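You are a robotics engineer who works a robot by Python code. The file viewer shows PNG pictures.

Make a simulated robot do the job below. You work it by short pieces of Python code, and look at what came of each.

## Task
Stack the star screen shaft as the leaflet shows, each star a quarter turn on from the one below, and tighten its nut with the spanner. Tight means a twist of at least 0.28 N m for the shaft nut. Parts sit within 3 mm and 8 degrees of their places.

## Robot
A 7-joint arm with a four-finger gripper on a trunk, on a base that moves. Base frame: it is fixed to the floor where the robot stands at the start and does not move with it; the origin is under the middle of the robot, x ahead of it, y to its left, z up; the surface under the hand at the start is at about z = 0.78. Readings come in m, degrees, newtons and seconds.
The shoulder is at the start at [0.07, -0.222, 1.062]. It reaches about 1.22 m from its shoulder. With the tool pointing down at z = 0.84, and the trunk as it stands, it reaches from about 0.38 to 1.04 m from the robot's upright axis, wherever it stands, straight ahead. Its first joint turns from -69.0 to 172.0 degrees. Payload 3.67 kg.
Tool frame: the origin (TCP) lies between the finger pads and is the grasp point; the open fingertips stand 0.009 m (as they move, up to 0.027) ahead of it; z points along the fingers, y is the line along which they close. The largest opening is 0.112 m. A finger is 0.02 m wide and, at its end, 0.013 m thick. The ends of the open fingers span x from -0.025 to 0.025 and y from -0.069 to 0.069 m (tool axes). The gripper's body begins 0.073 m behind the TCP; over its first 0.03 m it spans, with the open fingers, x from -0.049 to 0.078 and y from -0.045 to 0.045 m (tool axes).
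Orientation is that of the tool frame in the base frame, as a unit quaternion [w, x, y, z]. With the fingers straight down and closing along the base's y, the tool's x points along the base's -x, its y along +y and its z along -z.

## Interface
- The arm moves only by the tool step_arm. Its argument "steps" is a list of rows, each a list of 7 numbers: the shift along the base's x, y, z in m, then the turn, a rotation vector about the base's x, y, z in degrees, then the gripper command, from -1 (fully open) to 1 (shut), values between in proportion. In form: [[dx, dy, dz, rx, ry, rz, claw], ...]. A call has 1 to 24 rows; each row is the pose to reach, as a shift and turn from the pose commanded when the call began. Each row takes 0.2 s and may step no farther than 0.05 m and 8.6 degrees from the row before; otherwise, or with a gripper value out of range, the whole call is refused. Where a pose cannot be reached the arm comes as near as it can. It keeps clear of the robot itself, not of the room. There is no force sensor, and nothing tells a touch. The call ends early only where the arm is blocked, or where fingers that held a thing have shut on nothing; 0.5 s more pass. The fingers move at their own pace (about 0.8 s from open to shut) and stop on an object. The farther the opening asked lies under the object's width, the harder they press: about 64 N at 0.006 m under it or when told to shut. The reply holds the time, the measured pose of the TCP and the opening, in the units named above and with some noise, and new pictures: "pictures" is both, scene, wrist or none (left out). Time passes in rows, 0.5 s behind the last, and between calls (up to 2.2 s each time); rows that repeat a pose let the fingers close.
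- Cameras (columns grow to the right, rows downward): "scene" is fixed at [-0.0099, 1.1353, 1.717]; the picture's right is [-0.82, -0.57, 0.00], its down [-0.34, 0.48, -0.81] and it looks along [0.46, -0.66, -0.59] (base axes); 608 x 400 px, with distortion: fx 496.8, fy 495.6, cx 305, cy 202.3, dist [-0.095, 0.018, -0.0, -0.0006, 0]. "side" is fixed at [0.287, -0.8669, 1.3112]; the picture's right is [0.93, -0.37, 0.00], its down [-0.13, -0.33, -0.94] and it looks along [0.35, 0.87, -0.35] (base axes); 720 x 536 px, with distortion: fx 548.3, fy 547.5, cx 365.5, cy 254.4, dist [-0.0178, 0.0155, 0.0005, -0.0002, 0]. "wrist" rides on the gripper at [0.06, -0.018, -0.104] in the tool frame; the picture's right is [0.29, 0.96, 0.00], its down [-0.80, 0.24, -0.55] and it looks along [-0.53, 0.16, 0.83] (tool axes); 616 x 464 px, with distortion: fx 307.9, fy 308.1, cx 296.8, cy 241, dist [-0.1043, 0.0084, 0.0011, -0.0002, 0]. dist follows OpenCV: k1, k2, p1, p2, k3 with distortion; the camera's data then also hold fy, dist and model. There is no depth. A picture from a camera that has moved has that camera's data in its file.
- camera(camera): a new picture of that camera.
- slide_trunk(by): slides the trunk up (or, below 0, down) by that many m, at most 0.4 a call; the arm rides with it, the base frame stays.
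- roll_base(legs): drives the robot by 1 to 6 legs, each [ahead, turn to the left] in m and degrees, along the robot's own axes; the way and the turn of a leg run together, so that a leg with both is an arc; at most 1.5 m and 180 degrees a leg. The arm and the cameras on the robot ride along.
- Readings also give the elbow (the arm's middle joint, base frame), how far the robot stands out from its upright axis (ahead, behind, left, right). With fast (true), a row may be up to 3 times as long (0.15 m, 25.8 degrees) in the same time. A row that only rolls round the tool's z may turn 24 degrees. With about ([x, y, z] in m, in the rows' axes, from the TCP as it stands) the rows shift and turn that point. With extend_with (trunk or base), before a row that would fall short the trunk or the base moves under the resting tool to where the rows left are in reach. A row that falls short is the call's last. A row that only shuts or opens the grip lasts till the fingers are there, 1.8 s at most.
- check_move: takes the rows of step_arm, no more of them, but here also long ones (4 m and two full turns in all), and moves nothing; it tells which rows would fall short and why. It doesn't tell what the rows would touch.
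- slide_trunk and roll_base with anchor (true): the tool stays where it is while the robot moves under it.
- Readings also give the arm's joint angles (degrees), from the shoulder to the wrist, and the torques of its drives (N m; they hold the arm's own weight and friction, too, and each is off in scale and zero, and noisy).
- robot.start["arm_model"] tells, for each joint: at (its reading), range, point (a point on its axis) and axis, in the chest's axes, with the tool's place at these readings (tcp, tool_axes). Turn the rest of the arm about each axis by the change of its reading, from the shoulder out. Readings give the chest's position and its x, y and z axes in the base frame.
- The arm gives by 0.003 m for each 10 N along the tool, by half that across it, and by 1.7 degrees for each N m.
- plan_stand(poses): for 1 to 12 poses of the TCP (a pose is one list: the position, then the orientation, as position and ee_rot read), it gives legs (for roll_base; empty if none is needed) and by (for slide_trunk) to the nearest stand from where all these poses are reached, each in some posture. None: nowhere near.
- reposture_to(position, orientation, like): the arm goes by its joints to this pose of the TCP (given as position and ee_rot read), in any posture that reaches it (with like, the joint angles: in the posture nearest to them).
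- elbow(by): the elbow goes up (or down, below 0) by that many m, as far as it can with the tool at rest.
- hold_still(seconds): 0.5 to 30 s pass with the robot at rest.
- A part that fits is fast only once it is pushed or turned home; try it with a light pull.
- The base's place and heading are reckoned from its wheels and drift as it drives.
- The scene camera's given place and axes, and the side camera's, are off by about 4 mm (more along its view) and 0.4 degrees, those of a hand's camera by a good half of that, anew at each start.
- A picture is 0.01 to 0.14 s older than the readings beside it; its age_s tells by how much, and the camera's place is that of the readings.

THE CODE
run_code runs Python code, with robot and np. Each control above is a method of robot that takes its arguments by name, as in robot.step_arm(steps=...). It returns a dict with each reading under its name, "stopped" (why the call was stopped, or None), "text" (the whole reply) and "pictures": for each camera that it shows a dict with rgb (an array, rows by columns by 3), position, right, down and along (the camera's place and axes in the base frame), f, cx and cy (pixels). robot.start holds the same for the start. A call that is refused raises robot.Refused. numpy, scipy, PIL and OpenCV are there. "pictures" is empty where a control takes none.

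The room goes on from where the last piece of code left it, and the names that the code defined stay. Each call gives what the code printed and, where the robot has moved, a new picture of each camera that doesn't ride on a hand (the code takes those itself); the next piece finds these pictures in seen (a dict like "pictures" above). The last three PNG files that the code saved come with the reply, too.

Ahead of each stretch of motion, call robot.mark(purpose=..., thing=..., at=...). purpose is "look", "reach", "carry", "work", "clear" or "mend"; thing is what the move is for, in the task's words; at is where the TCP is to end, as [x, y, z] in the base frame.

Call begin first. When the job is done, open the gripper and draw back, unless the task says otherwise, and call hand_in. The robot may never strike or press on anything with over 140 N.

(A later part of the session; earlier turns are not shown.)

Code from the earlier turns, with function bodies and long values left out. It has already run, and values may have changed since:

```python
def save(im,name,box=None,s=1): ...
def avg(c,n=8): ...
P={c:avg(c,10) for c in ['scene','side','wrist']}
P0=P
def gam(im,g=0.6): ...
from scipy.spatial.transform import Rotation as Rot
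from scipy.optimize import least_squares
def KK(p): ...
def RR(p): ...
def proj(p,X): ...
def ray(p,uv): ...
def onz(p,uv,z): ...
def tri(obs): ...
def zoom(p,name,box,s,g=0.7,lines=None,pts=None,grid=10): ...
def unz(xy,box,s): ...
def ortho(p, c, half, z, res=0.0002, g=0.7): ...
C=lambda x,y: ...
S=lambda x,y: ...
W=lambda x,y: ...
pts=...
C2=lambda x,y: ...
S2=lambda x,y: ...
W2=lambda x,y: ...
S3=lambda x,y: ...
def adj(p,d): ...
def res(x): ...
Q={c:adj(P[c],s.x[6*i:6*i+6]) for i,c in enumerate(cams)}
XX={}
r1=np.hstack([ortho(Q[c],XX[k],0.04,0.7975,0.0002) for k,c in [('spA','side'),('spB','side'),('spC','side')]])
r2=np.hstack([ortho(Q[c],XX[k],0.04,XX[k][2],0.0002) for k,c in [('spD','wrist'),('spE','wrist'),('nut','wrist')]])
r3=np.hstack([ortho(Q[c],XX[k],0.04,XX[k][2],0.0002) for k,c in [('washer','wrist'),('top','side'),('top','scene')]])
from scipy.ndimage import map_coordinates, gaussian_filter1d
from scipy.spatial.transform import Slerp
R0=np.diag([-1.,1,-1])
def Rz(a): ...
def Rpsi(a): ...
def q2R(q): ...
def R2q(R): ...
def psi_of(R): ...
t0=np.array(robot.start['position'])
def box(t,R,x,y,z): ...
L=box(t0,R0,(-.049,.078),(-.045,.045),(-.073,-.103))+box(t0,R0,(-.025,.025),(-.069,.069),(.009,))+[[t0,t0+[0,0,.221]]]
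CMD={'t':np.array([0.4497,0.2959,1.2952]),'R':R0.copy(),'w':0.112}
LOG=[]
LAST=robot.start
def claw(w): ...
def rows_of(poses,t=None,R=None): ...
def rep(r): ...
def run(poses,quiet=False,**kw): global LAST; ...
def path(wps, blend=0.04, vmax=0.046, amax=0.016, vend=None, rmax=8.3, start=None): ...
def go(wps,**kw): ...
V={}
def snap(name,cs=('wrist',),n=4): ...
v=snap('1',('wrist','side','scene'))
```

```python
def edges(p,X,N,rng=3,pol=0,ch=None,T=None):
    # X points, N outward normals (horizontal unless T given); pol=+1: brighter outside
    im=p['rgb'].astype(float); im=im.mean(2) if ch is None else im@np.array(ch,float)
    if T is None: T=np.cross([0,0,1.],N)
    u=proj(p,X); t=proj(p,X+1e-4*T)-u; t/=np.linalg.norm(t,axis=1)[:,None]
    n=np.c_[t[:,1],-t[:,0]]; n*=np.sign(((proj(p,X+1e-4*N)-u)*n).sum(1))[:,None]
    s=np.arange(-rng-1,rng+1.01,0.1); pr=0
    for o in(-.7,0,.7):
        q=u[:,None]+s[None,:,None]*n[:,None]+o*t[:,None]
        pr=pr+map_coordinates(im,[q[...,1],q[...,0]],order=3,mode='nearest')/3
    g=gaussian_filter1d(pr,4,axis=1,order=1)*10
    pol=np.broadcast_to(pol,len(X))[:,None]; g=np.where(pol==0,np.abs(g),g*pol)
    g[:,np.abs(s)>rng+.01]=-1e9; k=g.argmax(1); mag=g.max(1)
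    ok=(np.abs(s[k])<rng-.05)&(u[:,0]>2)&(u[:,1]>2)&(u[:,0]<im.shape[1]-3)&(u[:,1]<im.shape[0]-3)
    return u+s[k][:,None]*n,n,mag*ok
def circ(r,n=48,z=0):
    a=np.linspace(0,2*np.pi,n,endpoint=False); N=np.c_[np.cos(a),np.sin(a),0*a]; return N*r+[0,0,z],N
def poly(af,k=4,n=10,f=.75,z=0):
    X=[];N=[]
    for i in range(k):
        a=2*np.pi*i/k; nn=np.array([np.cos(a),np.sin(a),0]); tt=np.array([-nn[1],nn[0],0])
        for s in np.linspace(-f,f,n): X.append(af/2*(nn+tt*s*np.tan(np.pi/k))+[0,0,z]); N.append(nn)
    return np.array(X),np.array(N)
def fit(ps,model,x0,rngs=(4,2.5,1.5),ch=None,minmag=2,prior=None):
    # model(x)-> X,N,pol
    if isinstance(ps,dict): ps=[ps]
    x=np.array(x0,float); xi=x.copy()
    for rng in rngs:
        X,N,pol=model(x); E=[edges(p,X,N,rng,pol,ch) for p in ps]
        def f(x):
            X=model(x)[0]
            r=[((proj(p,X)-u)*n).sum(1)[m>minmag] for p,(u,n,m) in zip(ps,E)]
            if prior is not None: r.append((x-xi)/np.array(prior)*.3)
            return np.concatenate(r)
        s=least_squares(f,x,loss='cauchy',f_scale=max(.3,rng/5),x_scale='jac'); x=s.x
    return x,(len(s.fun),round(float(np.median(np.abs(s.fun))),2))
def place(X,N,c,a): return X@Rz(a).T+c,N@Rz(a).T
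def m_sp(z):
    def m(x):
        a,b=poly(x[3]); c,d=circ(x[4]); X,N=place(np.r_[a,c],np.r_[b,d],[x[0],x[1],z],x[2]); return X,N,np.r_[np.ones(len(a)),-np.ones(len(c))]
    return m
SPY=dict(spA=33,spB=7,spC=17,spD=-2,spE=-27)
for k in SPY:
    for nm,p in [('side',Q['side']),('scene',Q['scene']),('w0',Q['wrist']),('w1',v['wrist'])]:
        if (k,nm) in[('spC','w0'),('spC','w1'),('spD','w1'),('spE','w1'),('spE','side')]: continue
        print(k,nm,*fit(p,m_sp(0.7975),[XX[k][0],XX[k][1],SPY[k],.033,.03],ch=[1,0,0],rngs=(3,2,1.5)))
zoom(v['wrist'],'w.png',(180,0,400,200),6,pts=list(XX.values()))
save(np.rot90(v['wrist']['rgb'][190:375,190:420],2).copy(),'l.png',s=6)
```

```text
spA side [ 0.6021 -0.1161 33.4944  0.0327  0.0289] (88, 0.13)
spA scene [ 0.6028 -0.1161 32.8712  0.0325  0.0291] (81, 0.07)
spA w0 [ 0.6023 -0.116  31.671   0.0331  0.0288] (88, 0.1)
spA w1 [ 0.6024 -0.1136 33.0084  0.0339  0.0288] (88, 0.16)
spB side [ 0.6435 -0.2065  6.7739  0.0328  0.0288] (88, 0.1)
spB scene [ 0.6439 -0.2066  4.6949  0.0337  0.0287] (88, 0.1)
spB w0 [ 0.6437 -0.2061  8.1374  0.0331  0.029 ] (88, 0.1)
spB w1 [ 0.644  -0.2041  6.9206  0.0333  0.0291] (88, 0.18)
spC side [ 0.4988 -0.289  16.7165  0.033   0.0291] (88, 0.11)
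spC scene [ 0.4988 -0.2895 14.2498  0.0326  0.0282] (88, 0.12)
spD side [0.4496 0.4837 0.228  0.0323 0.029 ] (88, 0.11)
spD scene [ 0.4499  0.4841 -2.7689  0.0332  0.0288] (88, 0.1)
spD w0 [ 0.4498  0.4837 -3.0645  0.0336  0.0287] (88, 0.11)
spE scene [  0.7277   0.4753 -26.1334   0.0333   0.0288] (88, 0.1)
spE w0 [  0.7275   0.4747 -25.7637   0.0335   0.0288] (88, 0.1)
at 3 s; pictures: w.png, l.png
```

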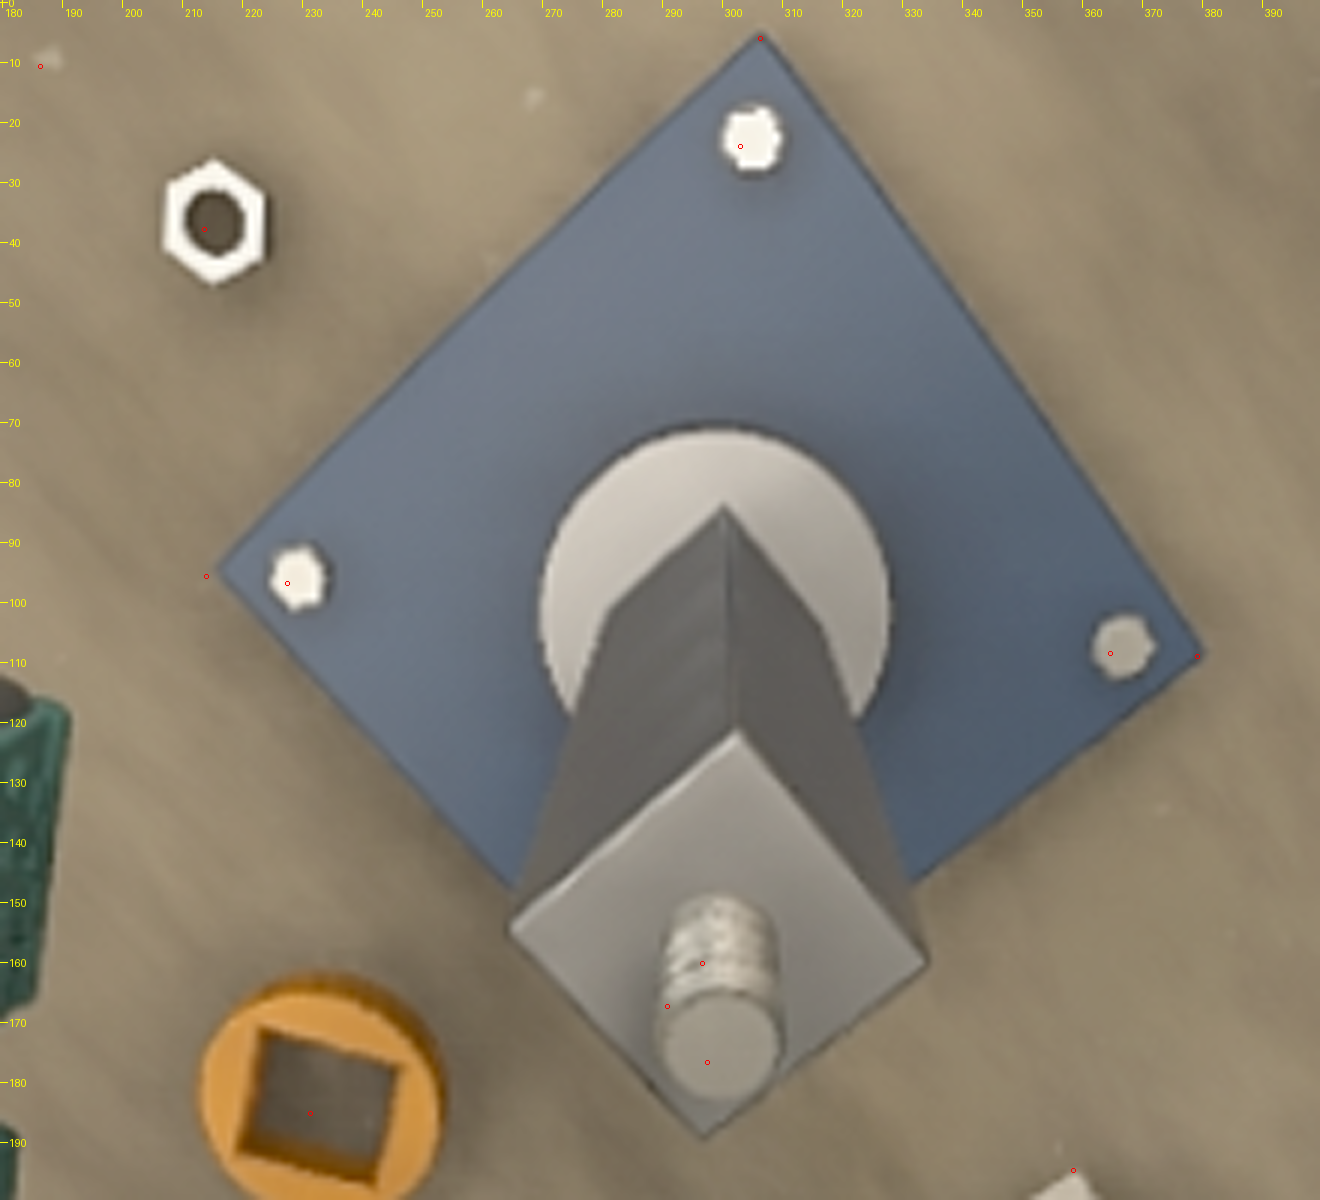

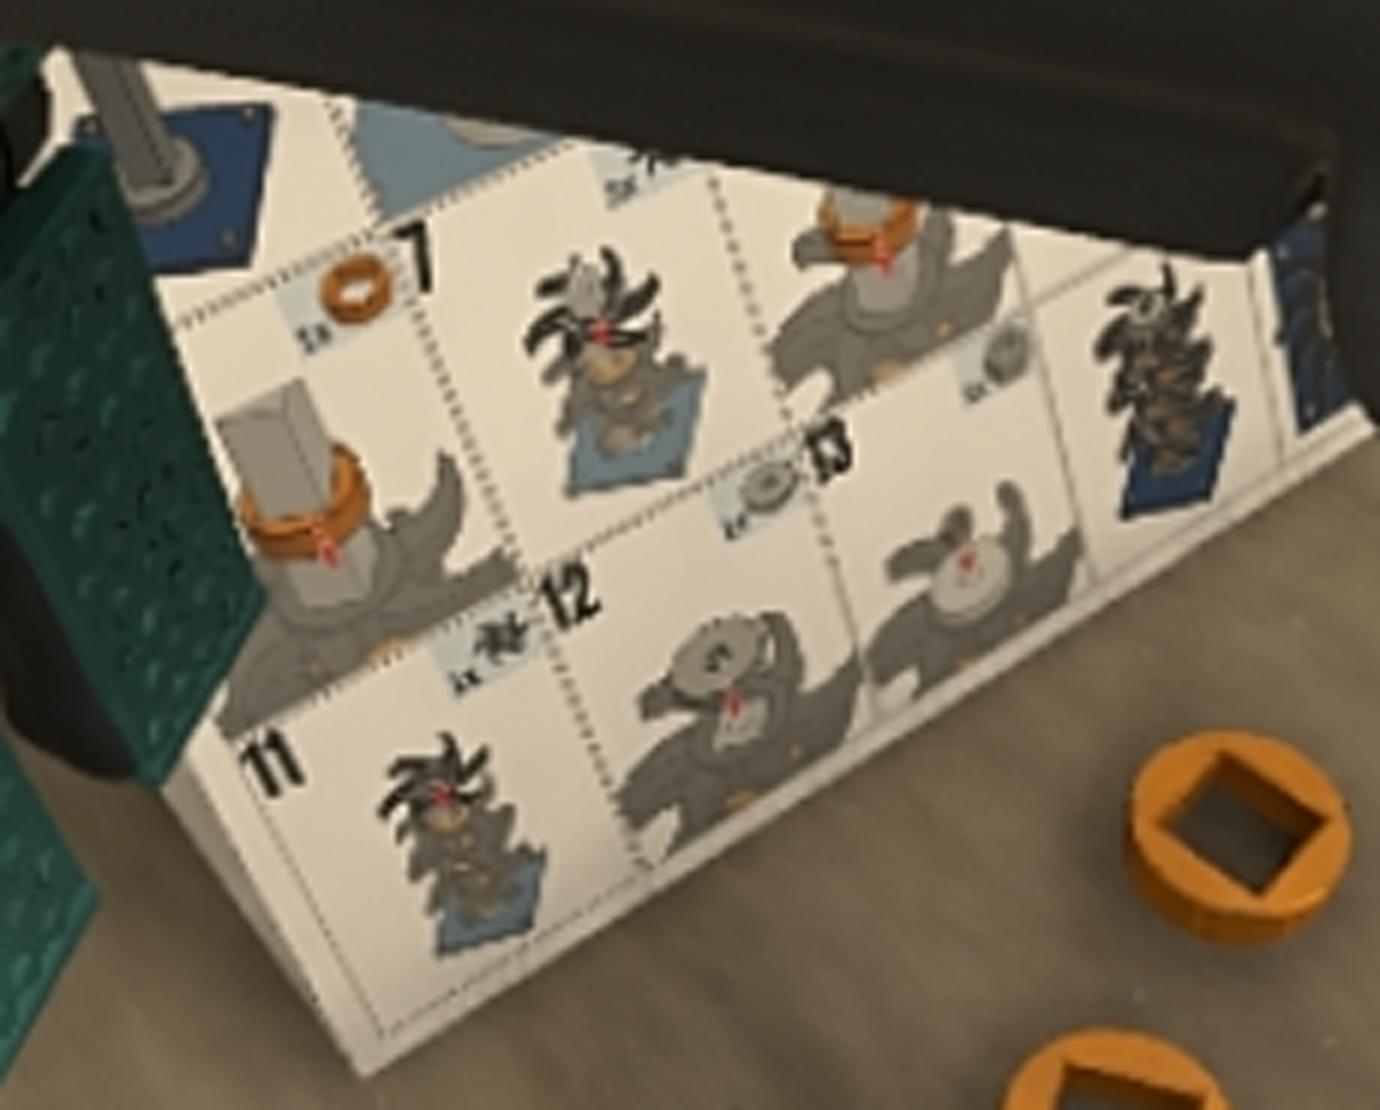

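```python
Mt=np.array([0.0604,-0.0182,-0.1041]); al=np.array([-0.531,0.160,0.832]); al/=np.linalg.norm(al); ri=np.array([.16,.531,0]); ri/=np.linalg.norm(ri); MR=np.c_[ri,np.cross(al,ri),al]
def toolpose(v):
    p=v['wrist']; Rc=RR(p).T@MR.T; R=Rot.from_matrix(np.array([Rc,v['R'],v['cmd']['R']])).mean([1,1,.7]).as_matrix()
    tc=p['position']-Rc@Mt
    return (tc+v['t']+.3*v['cmd']['t'])/2.3,R
def wcam(p,t,R,m):
    q=dict(p); q['position']=t+R@(Mt+m[:3]); q['right'],q['down'],q['along']=(R@Rot.from_rotvec(m[3:]).as_matrix()@MR).T; return q
OBS={k:{('0' if c=='wrist' else c):uv for c,uv in o.items()} for k,o in pts.items()}
W1=lambda x,y:unz((x,y),(180,0),6)
for k,uv in {'nut':W1(214,222),'b-+':W1(752,138),'b--':W1(299,577),'b++':W1(1123,647),'dot2':W1(49,59),'stud':W1(720,1045),'top':None}.items():
    if uv is not None: OBS[k]['1']=uv
OBS['spA']['1']=proj(v['wrist'],[0.6024,-0.1136,.7975]); OBS['spB']['1']=proj(v['wrist'],[0.644,-0.2041,.7975])
cs=onz(v['wrist'],[W1(737,729),W1(928,962),W1(703,1139),W1(508,929)],1.0186); print(cs,np.linalg.norm(cs-np.roll(cs,1,0),axis=1))
OBS['top']['1']=proj(v['wrist'],cs.mean(0))
del OBS['b+-']['scene']
def BA(show=True):
    global MOUNT,FC,VP,XX
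    vs=sorted({c for o in OBS.values() for c in o}-{'scene','side'}); names=[k for k in OBS if len(OBS[k])>1]
    tp={n:toolpose(V[n]) for n in vs}; n0=18+6*len(vs); ix={k:i for i,k in enumerate(names)}
    per={c:([ix[k] for k in names if c in OBS[k]],np.array([OBS[k][c] for k in names if c in OBS[k]])) for c in vs+['scene','side']}
    def cam(x):
        Q={'scene':adj(P0['scene'],x[:6]),'side':adj(P0['side'],x[6:12])}; vp={}
        for i,n in enumerate(vs):
            d=x[18+6*i:24+6*i]; vp[n]=(tp[n][0]+d[:3],Rot.from_rotvec(d[3:]).as_matrix()@tp[n][1]); Q[n]=wcam(V[n]['wrist'],*vp[n],x[12:18])
        return Q,vp
    def res(x):
        Q,_=cam(x); X=x[n0:].reshape(-1,3); r=[((proj(Q[c],X[i])-uv)/.25).ravel() for c,(i,uv) in per.items()]
        for i,f in enumerate([1,1,.6]): r+=[x[6*i:6*i+3]/(0.003*f),x[6*i+3:6*i+6]/np.radians(0.35*f)]
        for i in range(len(vs)): r+=[x[18+6*i:21+6*i]/.0004,x[21+6*i:24+6*i]/np.radians(.1)]
        z=[X[ix[k],2] for k in SPY]; r.append((np.array(z)-np.mean(z))/.0002)
        c=(X[ix['b--']]+X[ix['b++']])/2; r+=[(X[ix['top']]-c)[:2]/.0002,(X[ix['stud']]-X[ix['top']])[:2]/.0001]
        return np.concatenate(r)
    s=least_squares(res,np.r_[np.zeros(n0),np.array([XX[k] for k in names]).ravel()],loss='soft_l1',f_scale=2,x_scale='jac')
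    Q,VP=cam(s.x); MOUNT=s.x[12:18]; FC={'scene':s.x[:6],'side':s.x[6:12]}
    for k in names: XX[k]=s.x[n0:].reshape(-1,3)[ix[k]]
    print('cost',s.cost,len(s.fun),'mount',MOUNT[:3],np.degrees(MOUNT[3:]))
    if show:
        for i,n in enumerate(vs): print(n,s.x[18+6*i:21+6*i]*1e3,np.degrees(s.x[21+6*i:24+6*i]))
        for k in names: print(k,XX[k],max(np.abs(proj(Q[c],XX[k])-uv).max() for c,uv in OBS[k].items()).round(2))
    return Q
def WC(v): return wcam(v['wrist'],*toolpose(v),MOUNT)
def TC(v): return wcam(v['wrist'],np.zeros(3),R0,MOUNT)   # hand frame: TCP at 0, psi 0
def FX(v,c): return adj(v[c],FC[c])
QQ=BA()
a=XX['spA']
go([([a[0]-.005,a[1]+.01,1.08],-57,0.09),([a[0],a[1],0.86],-57,0.078)],blend=0.06)
v=snap('2',('wrist','side','scene'))
save(gam(v['wrist'],0.7),'w.png',s=2)
zoom(FX(v,'side'),'s.png',(300,250,450,400),7,pts=[CMD['t']])
```

```text
[[0.5612 0.046  1.0186]
 [0.5921 0.0461 1.0186]
 [0.5924 0.0152 1.0186]
 [0.5614 0.0151 1.0186]] [0.0308 0.031  0.0309 0.031 ]
cost 25.61797303935758 195 mount [-0.0018  0.0016 -0.0005] [ 0.176   0.0637 -0.0064]
0 [-0.0451  0.0954  0.0941] [-0.0386  0.0332 -0.0123]
1 [ 0.0473 -0.1186 -0.0686] [-0.0106  0.0019  0.0107]
washer [ 0.4523 -0.169   0.7906] 0.18
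nut [0.4594 0.0025 0.7907] 0.1
b-- [ 0.5178 -0.0315  0.7972] 0.13
b-+ [0.5173 0.0905 0.7973] 0.15
b++ [0.6393 0.0908 0.7971] 0.24
spA [ 0.6037 -0.1141  0.7982] 0.11
spB [ 0.6453 -0.2045  0.7982] 0.21
spC [ 0.5006 -0.2873  0.7982] 0.01
dot1 [ 0.456  -0.1032  0.7811] 0.12
dot2 [ 0.4151 -0.0019  0.7807] 0.12
spD [0.4518 0.4857 0.7983] 0.21
spE [0.7288 0.4764 0.7982] 0.13
st1 [0.53   0.3109 0.8284] 0.25
st3 [0.8249 0.184  0.8292] 0.36
st5 [0.8668 0.4335 0.8053] 0.28
tc1 [0.3791 0.5547 0.7784] 0.17
tc2 [0.9586 0.5572 0.7804] 0.22
ring [ 0.4539 -0.4195  0.7933] 0.13
lf1 [0.7395 0.0148 0.7863] 0.19
lf2 [ 0.715  -0.4076  0.7874] 0.43
top [0.5785 0.0298 1.0193] 0.21
stud [0.5785 0.0298 1.0475] 0.18
dot3 [ 0.6181 -0.3244  0.7811] 0.04
pc-+ [0.5055 0.1054 0.7909] 0.19
pc-- [ 0.5051 -0.0449  0.7917] 0.24
pc++ [0.653  0.1055 0.7917] 0.57
11 rows
t=5.4 pos [0.6038, -0.1136, 0.8596] err mm [ 0.1  0.5 -0.4] psi -56.87 rerr [0.   0.   0.13] w 0.0781 stop None
   q [111.5, 43.4, 67.4, 122.9, 99.2, 75.5, -47.9] tau [55.98, -1.67, 20.07, -1.42, -0.06, 0.34, 0.06] chest [-0.0003, -0.0011, 1.0609] elbow [0.4495, -0.5546, 1.1953]
at 5 s; pictures: scene, side, w.png, s.png
```

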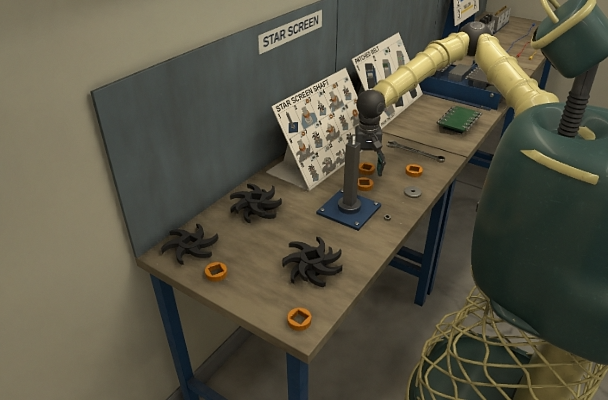

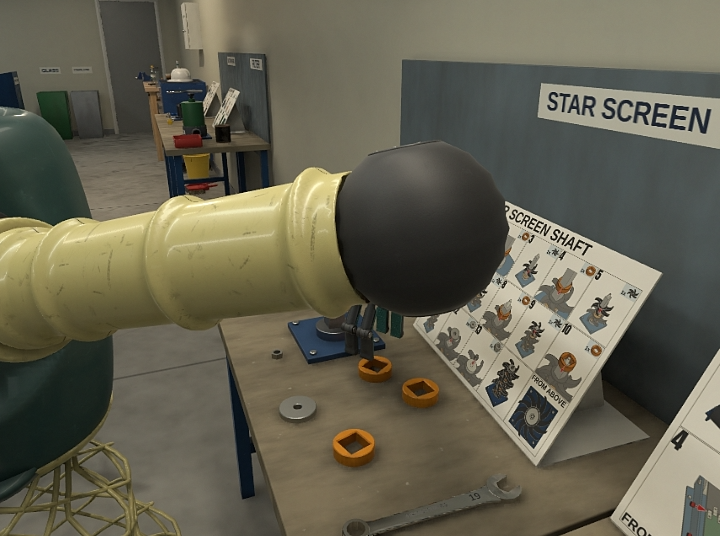

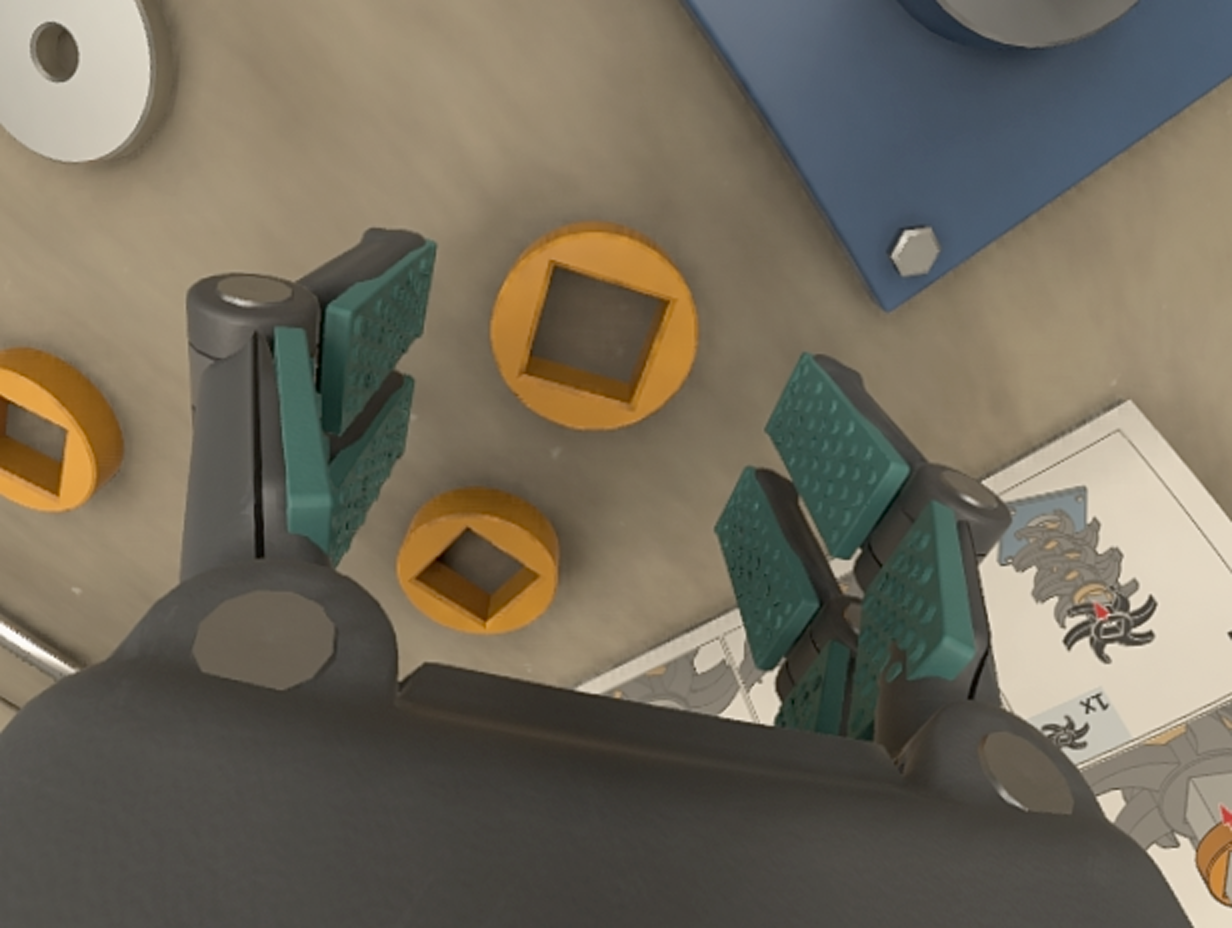

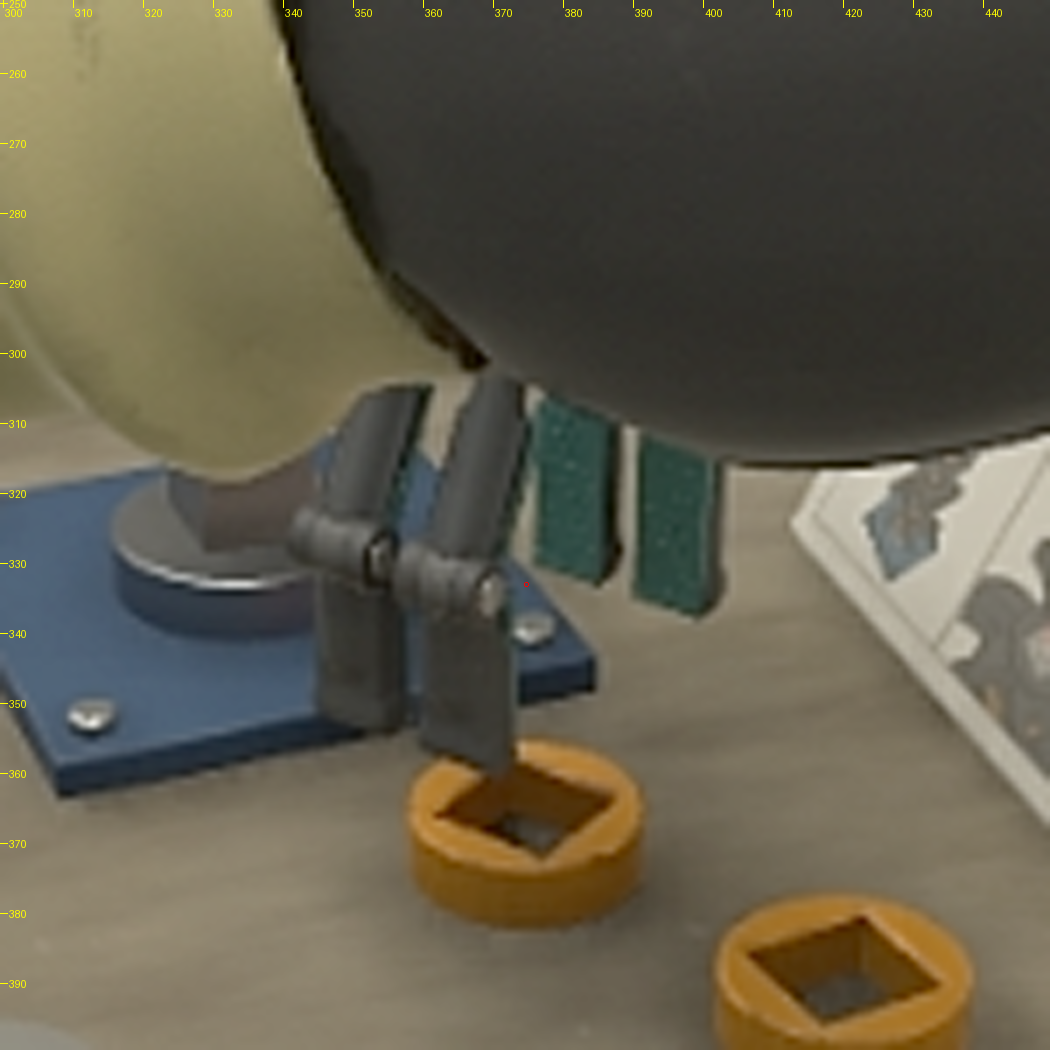

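```python
def ony(p,uv,y):
    d=ray(p,uv); return p['position']+d*((y-p['position'][1])/d[1])
def onx(p,uv,x):
    d=ray(p,uv); return p['position']+d*((x-p['position'][0])/d[0])
U2=lambda x,y:unz((x,y),(0,0),2)
for n,l,rr in [('0',(326,232),[(897,401),(849,477),(830,515),(787,576)]),('1',(383,235),[(850,375),(807,450),(788,490),(749,549)]),('2',(437,241),[(806,353),(766,428),(748,467),(714,528)])]:
    p=TC(V[n]); print(V[n]['w'],onx(p,U2(*l),-0.0245),onx(p,U2(*rr[0]),-0.0245),[ony(p,U2(*q),V[n]['w']/2) for q in rr])
p=WC(v)
def m_c(z,pol=0,n=60): 
    def m(x): X,N=circ(x[2],n); return X+[x[0],x[1],z],N,pol
    return m
for k in ['spA','spB']:
    x,q=fit(p,m_sp(0.7982),[XX[k][0],XX[k][1],SPY[k],.034,.029],ch=[1,0,0]); print(k,x,q); OBS[k]['2']=proj(p,[x[0],x[1],.7982])
x,q=fit(p,m_c(.7906,1),[*XX['washer'][:2],.007]); print(x,q); OBS['washer']['2']=proj(p,[x[0],x[1],.7906])
OBS['b+-']['2']=U2(916,253); OBS['lf1']['2']=U2(1130,401)
save(np.hstack([ortho(p,XX['spA'],0.04,.7982,.0001),ortho(p,XX['washer'],0.04,.7906,.0001)]),'o.png')
QQ=BA()
```

```text
0.1119 [-0.0245 -0.0567 -0.008 ] [-0.0245  0.0589 -0.0082] [array([-0.0258,  0.056 , -0.0038]), array([-0.0065,  0.056 , -0.0044]), array([ 0.0029,  0.056 , -0.0029]), array([ 0.0231,  0.056 , -0.0045])]
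0.0959 [-0.0245 -0.0485 -0.0155] [-0.0245  0.0505 -0.0155] [array([-0.0258,  0.0479, -0.011 ]), array([-0.0066,  0.0479, -0.0116]), array([ 0.0036,  0.0479, -0.0103]), array([ 0.0237,  0.0479, -0.0126])]
0.0781 [-0.0245 -0.0394 -0.0216] [-0.0245  0.0416 -0.0212] [array([-0.026 ,  0.0391, -0.0156]), array([-0.0068,  0.0391, -0.0167]), array([ 0.0035,  0.0391, -0.0158]), array([ 0.0232,  0.0391, -0.0171])]
spA [ 0.6036 -0.1144 32.4473  0.0329  0.0291] (86, 0.1)
spB [ 0.6449 -0.205   6.789   0.0329  0.029 ] (86, 0.19)
[ 0.4514 -0.1699  0.0075] (60, 0.03)
cost 28.500559017175206 213 mount [-0.0016  0.0015 -0.0004] [ 0.1754  0.0535 -0.0241]
0 [-0.0388  0.0814  0.1462] [-0.0531  0.0432 -0.0451]
1 [ 0.009  -0.2999 -0.0335] [-0.0098  0.0214 -0.0054]
2 [ 0.0398  0.1837 -0.0894] [-0.0038 -0.0387  0.0538]
washer [ 0.4519 -0.1694  0.7911] 0.22
nut [0.4592 0.0024 0.791 ] 0.09
b-- [ 0.5175 -0.0315  0.7975] 0.15
b-+ [0.5171 0.0903 0.7975] 0.15
b++ [0.639  0.0907 0.7973] 0.28
b+- [ 0.6399 -0.0313  0.7976] 0.07
spA [ 0.6034 -0.1141  0.7984] 0.15
spB [ 0.6449 -0.2046  0.7984] 0.24
spC [ 0.5003 -0.2874  0.7984] 0.04
dot1 [ 0.4557 -0.1033  0.7813] 0.12
dot2 [ 0.4149 -0.002   0.7809] 0.11
spD [0.4517 0.4854 0.7984] 0.22
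spE [0.7286 0.4761 0.7984] 0.13
st1 [0.5299 0.3107 0.8286] 0.26
st3 [0.8247 0.1837 0.8293] 0.35
st5 [0.8666 0.4331 0.8055] 0.27
tc1 [0.3791 0.5544 0.7785] 0.17
tc2 [0.9584 0.5567 0.7805] 0.2
ring [ 0.4535 -0.4196  0.7936] 0.12
lf1 [0.7393 0.0135 0.787 ] 0.46
lf2 [ 0.7147 -0.4078  0.7877] 0.42
top [0.5783 0.0297 1.0195] 0.23
stud [0.5783 0.0297 1.0477] 0.15
dot3 [ 0.6177 -0.3246  0.7814] 0.03
pc-+ [0.5053 0.1052 0.7912] 0.19
pc-- [ 0.5048 -0.045   0.7919] 0.25
pc++ [0.6528 0.1053 0.7919] 0.59
at 5 s; pictures: o.png
```

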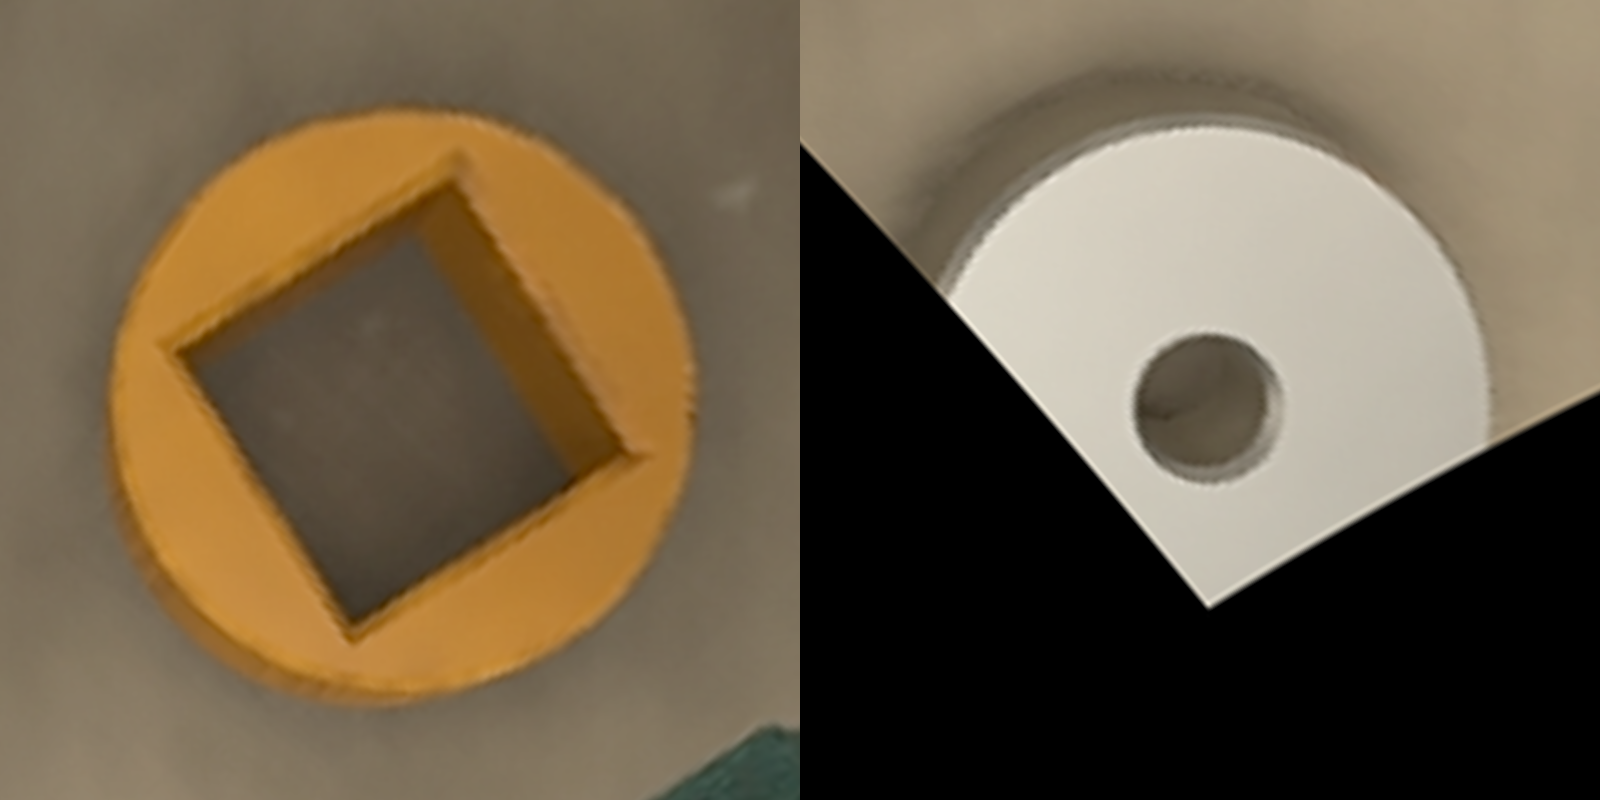

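```python
def tip(w): return 0.027-0.055+np.sqrt(0.055**2-(w/2-0.0154)**2)
def grip_rows(pose,w,n=1): return [(pose[0],pose[1],w)]*n
SH=np.array([0.5783,0.0297]); SY=0.15
a=XX['spA']
robot.mark(purpose='reach',thing='first spacer',at=[a[0],a[1],0.8093])
ps=path([([a[0],a[1],0.8093],-57.5,0.072)],vend=0.008); run(ps+grip_rows(ps[-1],0.053))
v=snap('3'); save(gam(v['wrist'],0.7),'w.png',s=2)
print(fit(WC(v),m_sp(0.7984),[a[0],a[1],32.5,.033,.029],ch=[1,0,0]))
```

```text
t=7.4 pos [0.6023, -0.1138, 0.81] err mm [-1.1  0.3  0.7] psi -57.39 rerr [0.06 0.1  0.11] w 0.0573 stop None
   q [108.5, 42.8, 64.6, 122.8, 94.9, 72.2, -46.4] tau [55.69, -0.05, 17.71, -1.45, 0.02, 0.35, -0.07] chest [-0.0003, -0.001, 1.0609] elbow [0.4569, -0.5499, 1.1779]
(array([ 0.603 , -0.1144, 32.5327,  0.0327,  0.0289]), (87, 0.17))
at 7 s; pictures: scene, side, w.png
```

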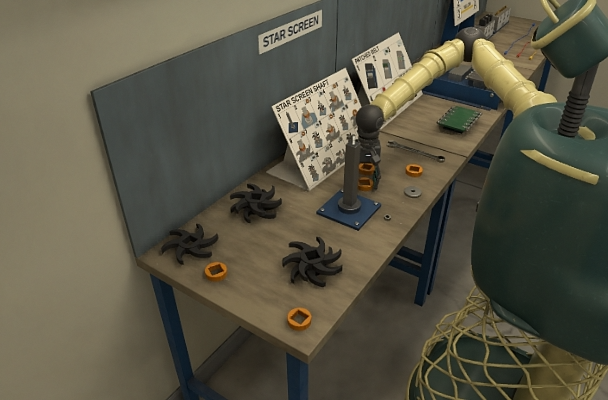

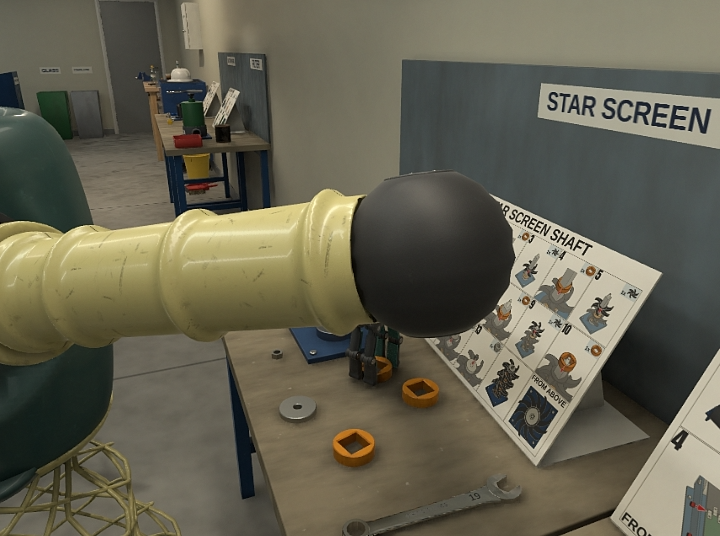

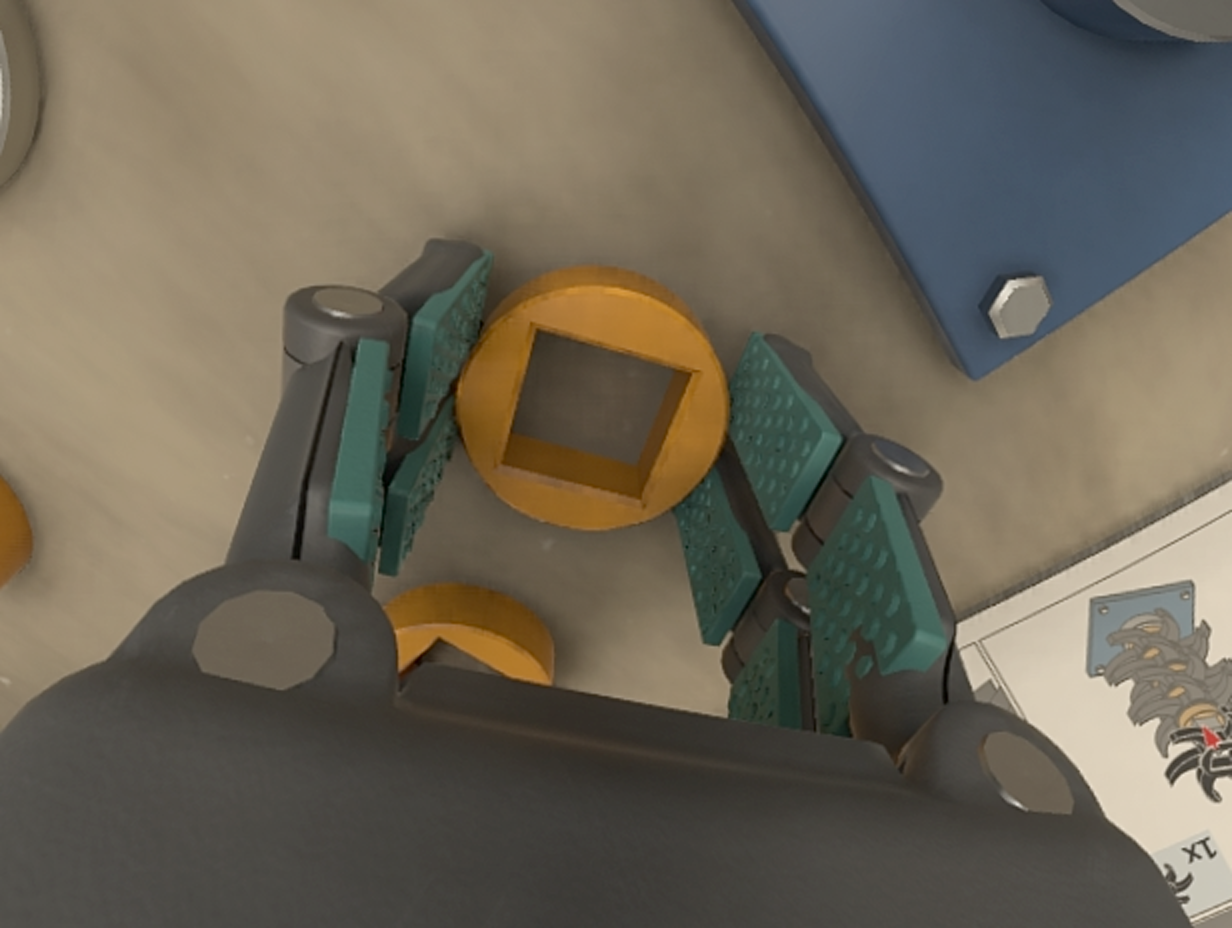

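```python
robot.mark(purpose='carry',thing='first spacer',at=[*SH,0.985])
go([([a[0],a[1],0.86],None,None),([a[0]-.008,a[1]+.04,1.105],-80,None),([*SH,1.105],-89.85,None),([*SH,1.0586],None,None)],blend=[.02,.05,.02],vend=0.008)
v=snap('4',('wrist','side','scene')); save(gam(v['wrist'],0.7),'w.png',(200,100,400,300),s=5)
p=WC(v); t,_=toolpose(v); print(t)
print(fit(p,m_sp(t[2]-0.0111),[*SH,0,.033,.029],ch=[1,0,0]))
print(fit(TC(v),m_sp(-0.0111),[0,0,0,.033,.029],ch=[1,0,0]))
print(fit(p,m_c(1.0477),[*SH,.0055]))
save(ortho(p,SH,0.04,1.0477,.0001),'o.png')
```

```text
14 rows
t=10.5 pos [0.5767, 0.0297, 1.06] err mm [-1.6  0.   1.4] psi -89.92 rerr [ 0.08  0.24 -0.07] w 0.0573 stop None
   q [126.4, 28.0, 75.3, 114.1, 120.9, 81.1, -10.8] tau [55.65, 1.46, 18.2, -6.88, -0.01, 0.25, 0.01] chest [-0.0002, -0.001, 1.061] elbow [0.4593, -0.4336, 1.3367]
[0.5761 0.029  1.0598]
(array([0.578 , 0.0297, 0.1404, 0.0335, 0.0298]), (55, 0.23))
(array([-0.0007, -0.0009,  0.5823,  0.0335,  0.0284]), (62, 0.24))
(array([0.578 , 0.03  , 0.0053]), (59, 0.27))
at 11 s; pictures: scene, side, w.png, o.png
```

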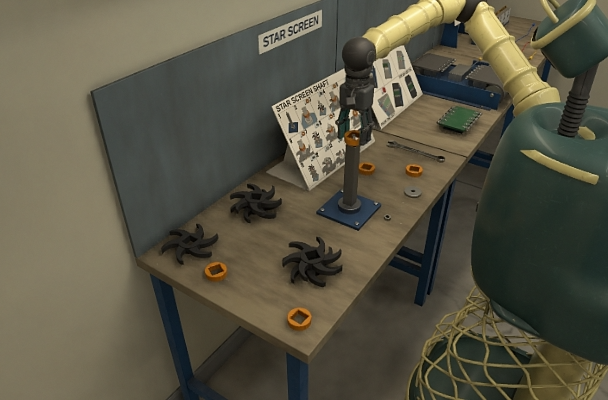

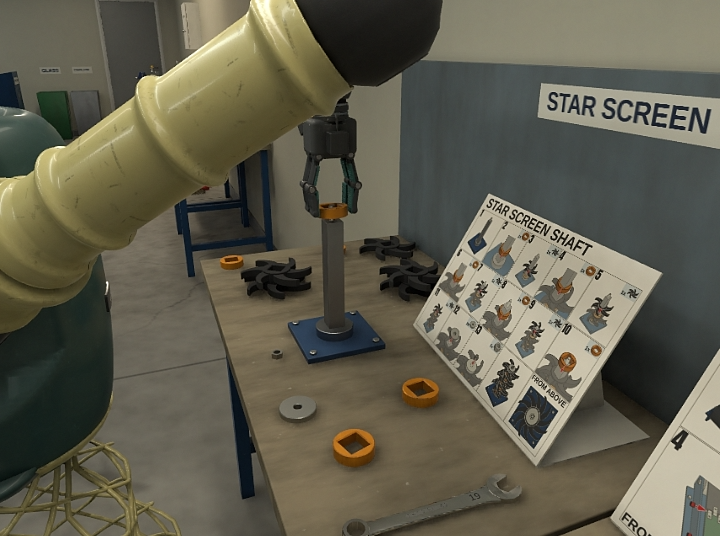

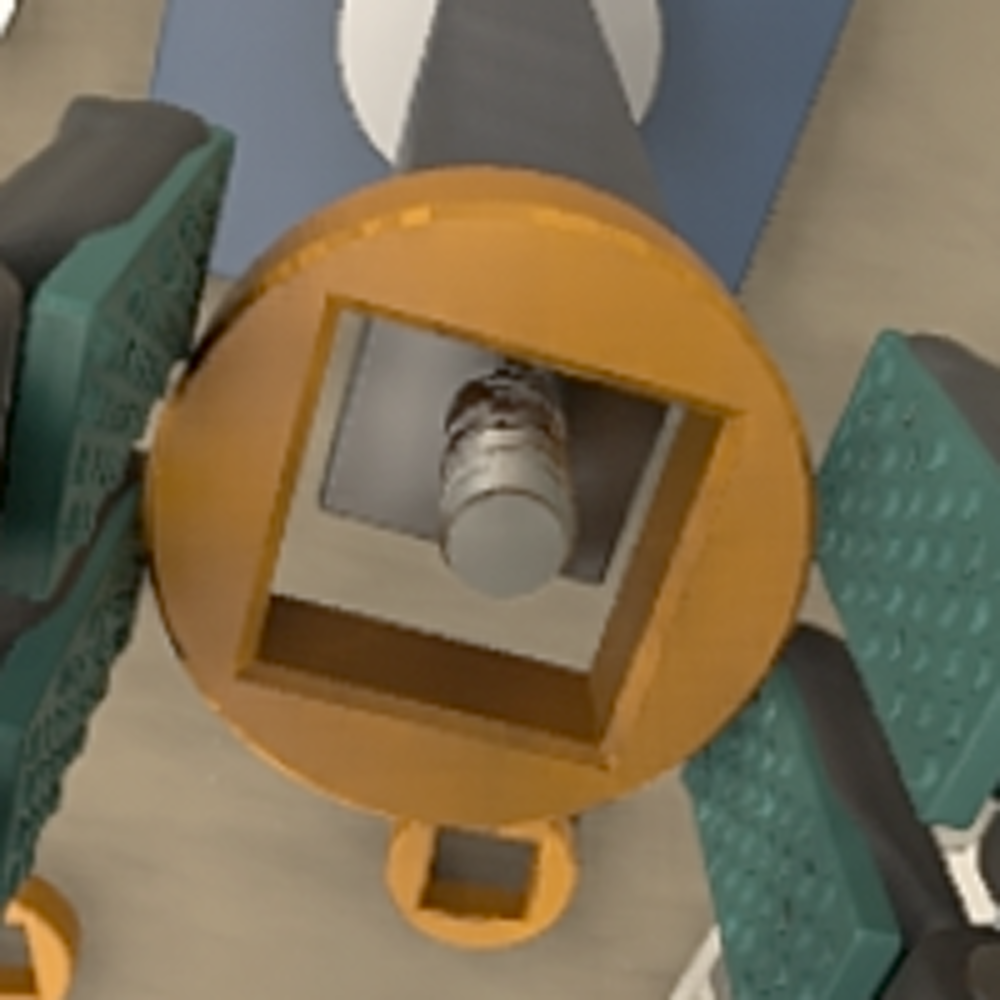

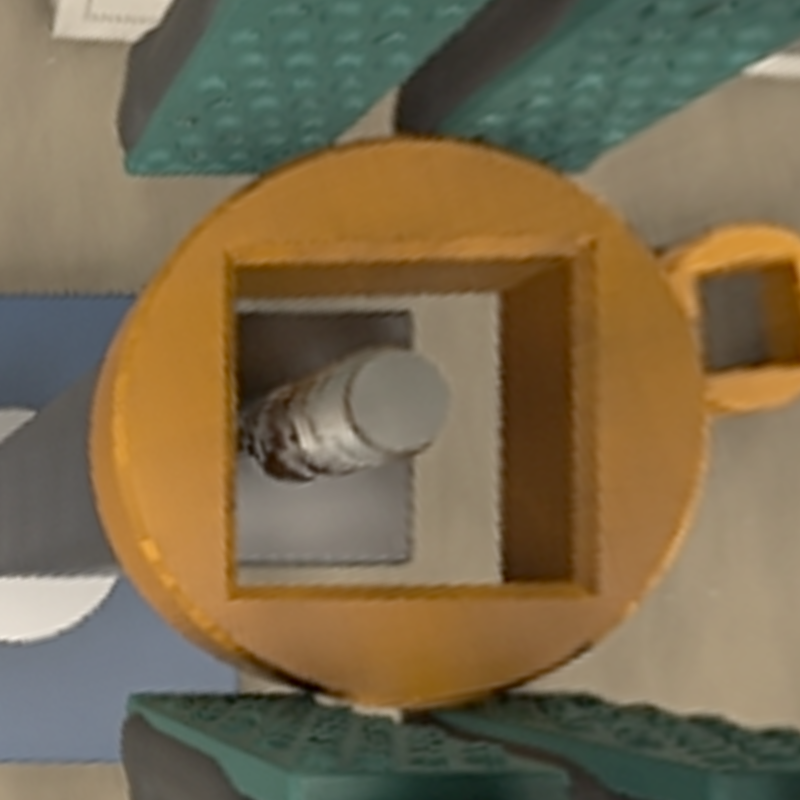

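```python
def campose(p):
    Rc=RR(p).T@MR.T; return p['position']-Rc@Mt,Rc
for i in range(3):
    r=robot.camera(camera='wrist'); print(r['taken'],campose(r['pictures']['wrist'])[0])
print(campose(V['4']['wrist'])[0])
v=snap('4b'); p=WC(v)
save(ortho(p,SH,0.04,1.0477,.0001),'o.png')
```

```text
[0.5747 0.028  1.0599]
 [0.5747 0.028  1.0599]
 [0.5747 0.028  1.0599]
[0.5747 0.028  1.0599]
at 11 s; pictures: o.png
```

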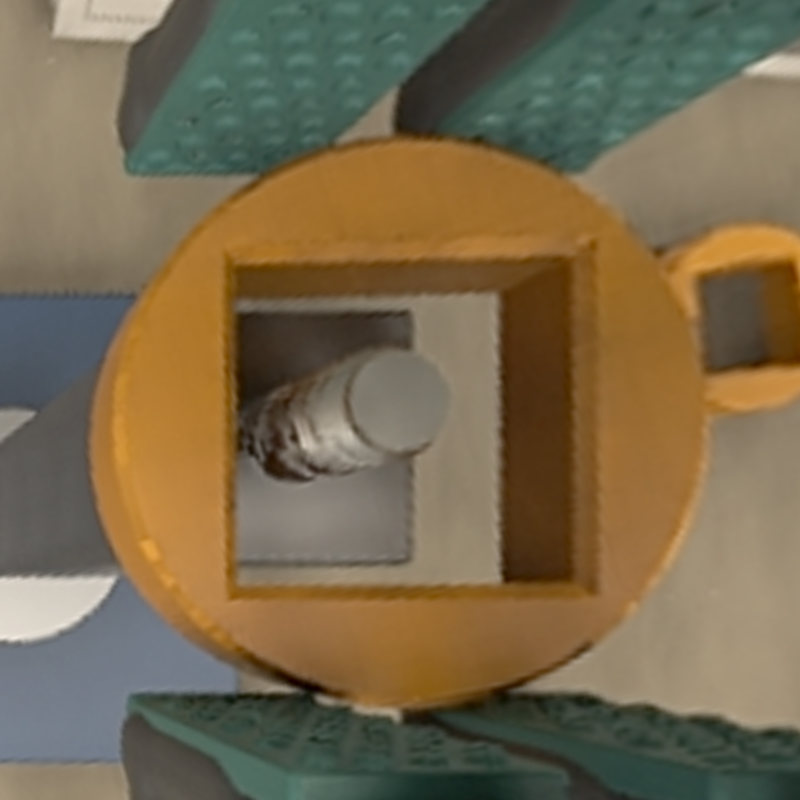

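```python
c=SH+[0.0018,0.0005]; Rr=CMD['R']; w=CMD['w']
run([(np.array([*c,z]),Rr,w) for z in (1.056,1.051,1.045,1.038,1.031)])
v=snap('5',('wrist','side')); p=WC(v); t,_=toolpose(v); print(t,campose(v['wrist'])[0])
save(gam(v['wrist'],0.7),'w.png',(200,100,400,300),s=4)
zoom(FX(v,'side'),'s.png',(280,120,390,260),7,pts=[t,t+[0,0,.073]])
```

```text
t=11.8 pos [0.5787, 0.0309, 1.0318] err mm [-1.4  0.7  0.8] psi -89.92 rerr [ 0.24  0.24 -0.07] w 0.0573 stop None
   q [124.9, 27.6, 73.9, 115.0, 119.0, 79.0, -10.0] tau [53.73, 0.96, 16.88, -6.79, -0.27, 0.46, -0.04] chest [-0.0003, -0.0009, 1.061] elbow [0.4651, -0.4311, 1.327]
[0.5783 0.03   1.032 ] [0.5775 0.0289 1.0325]
at 12 s; pictures: scene, side, w.png, s.png
```

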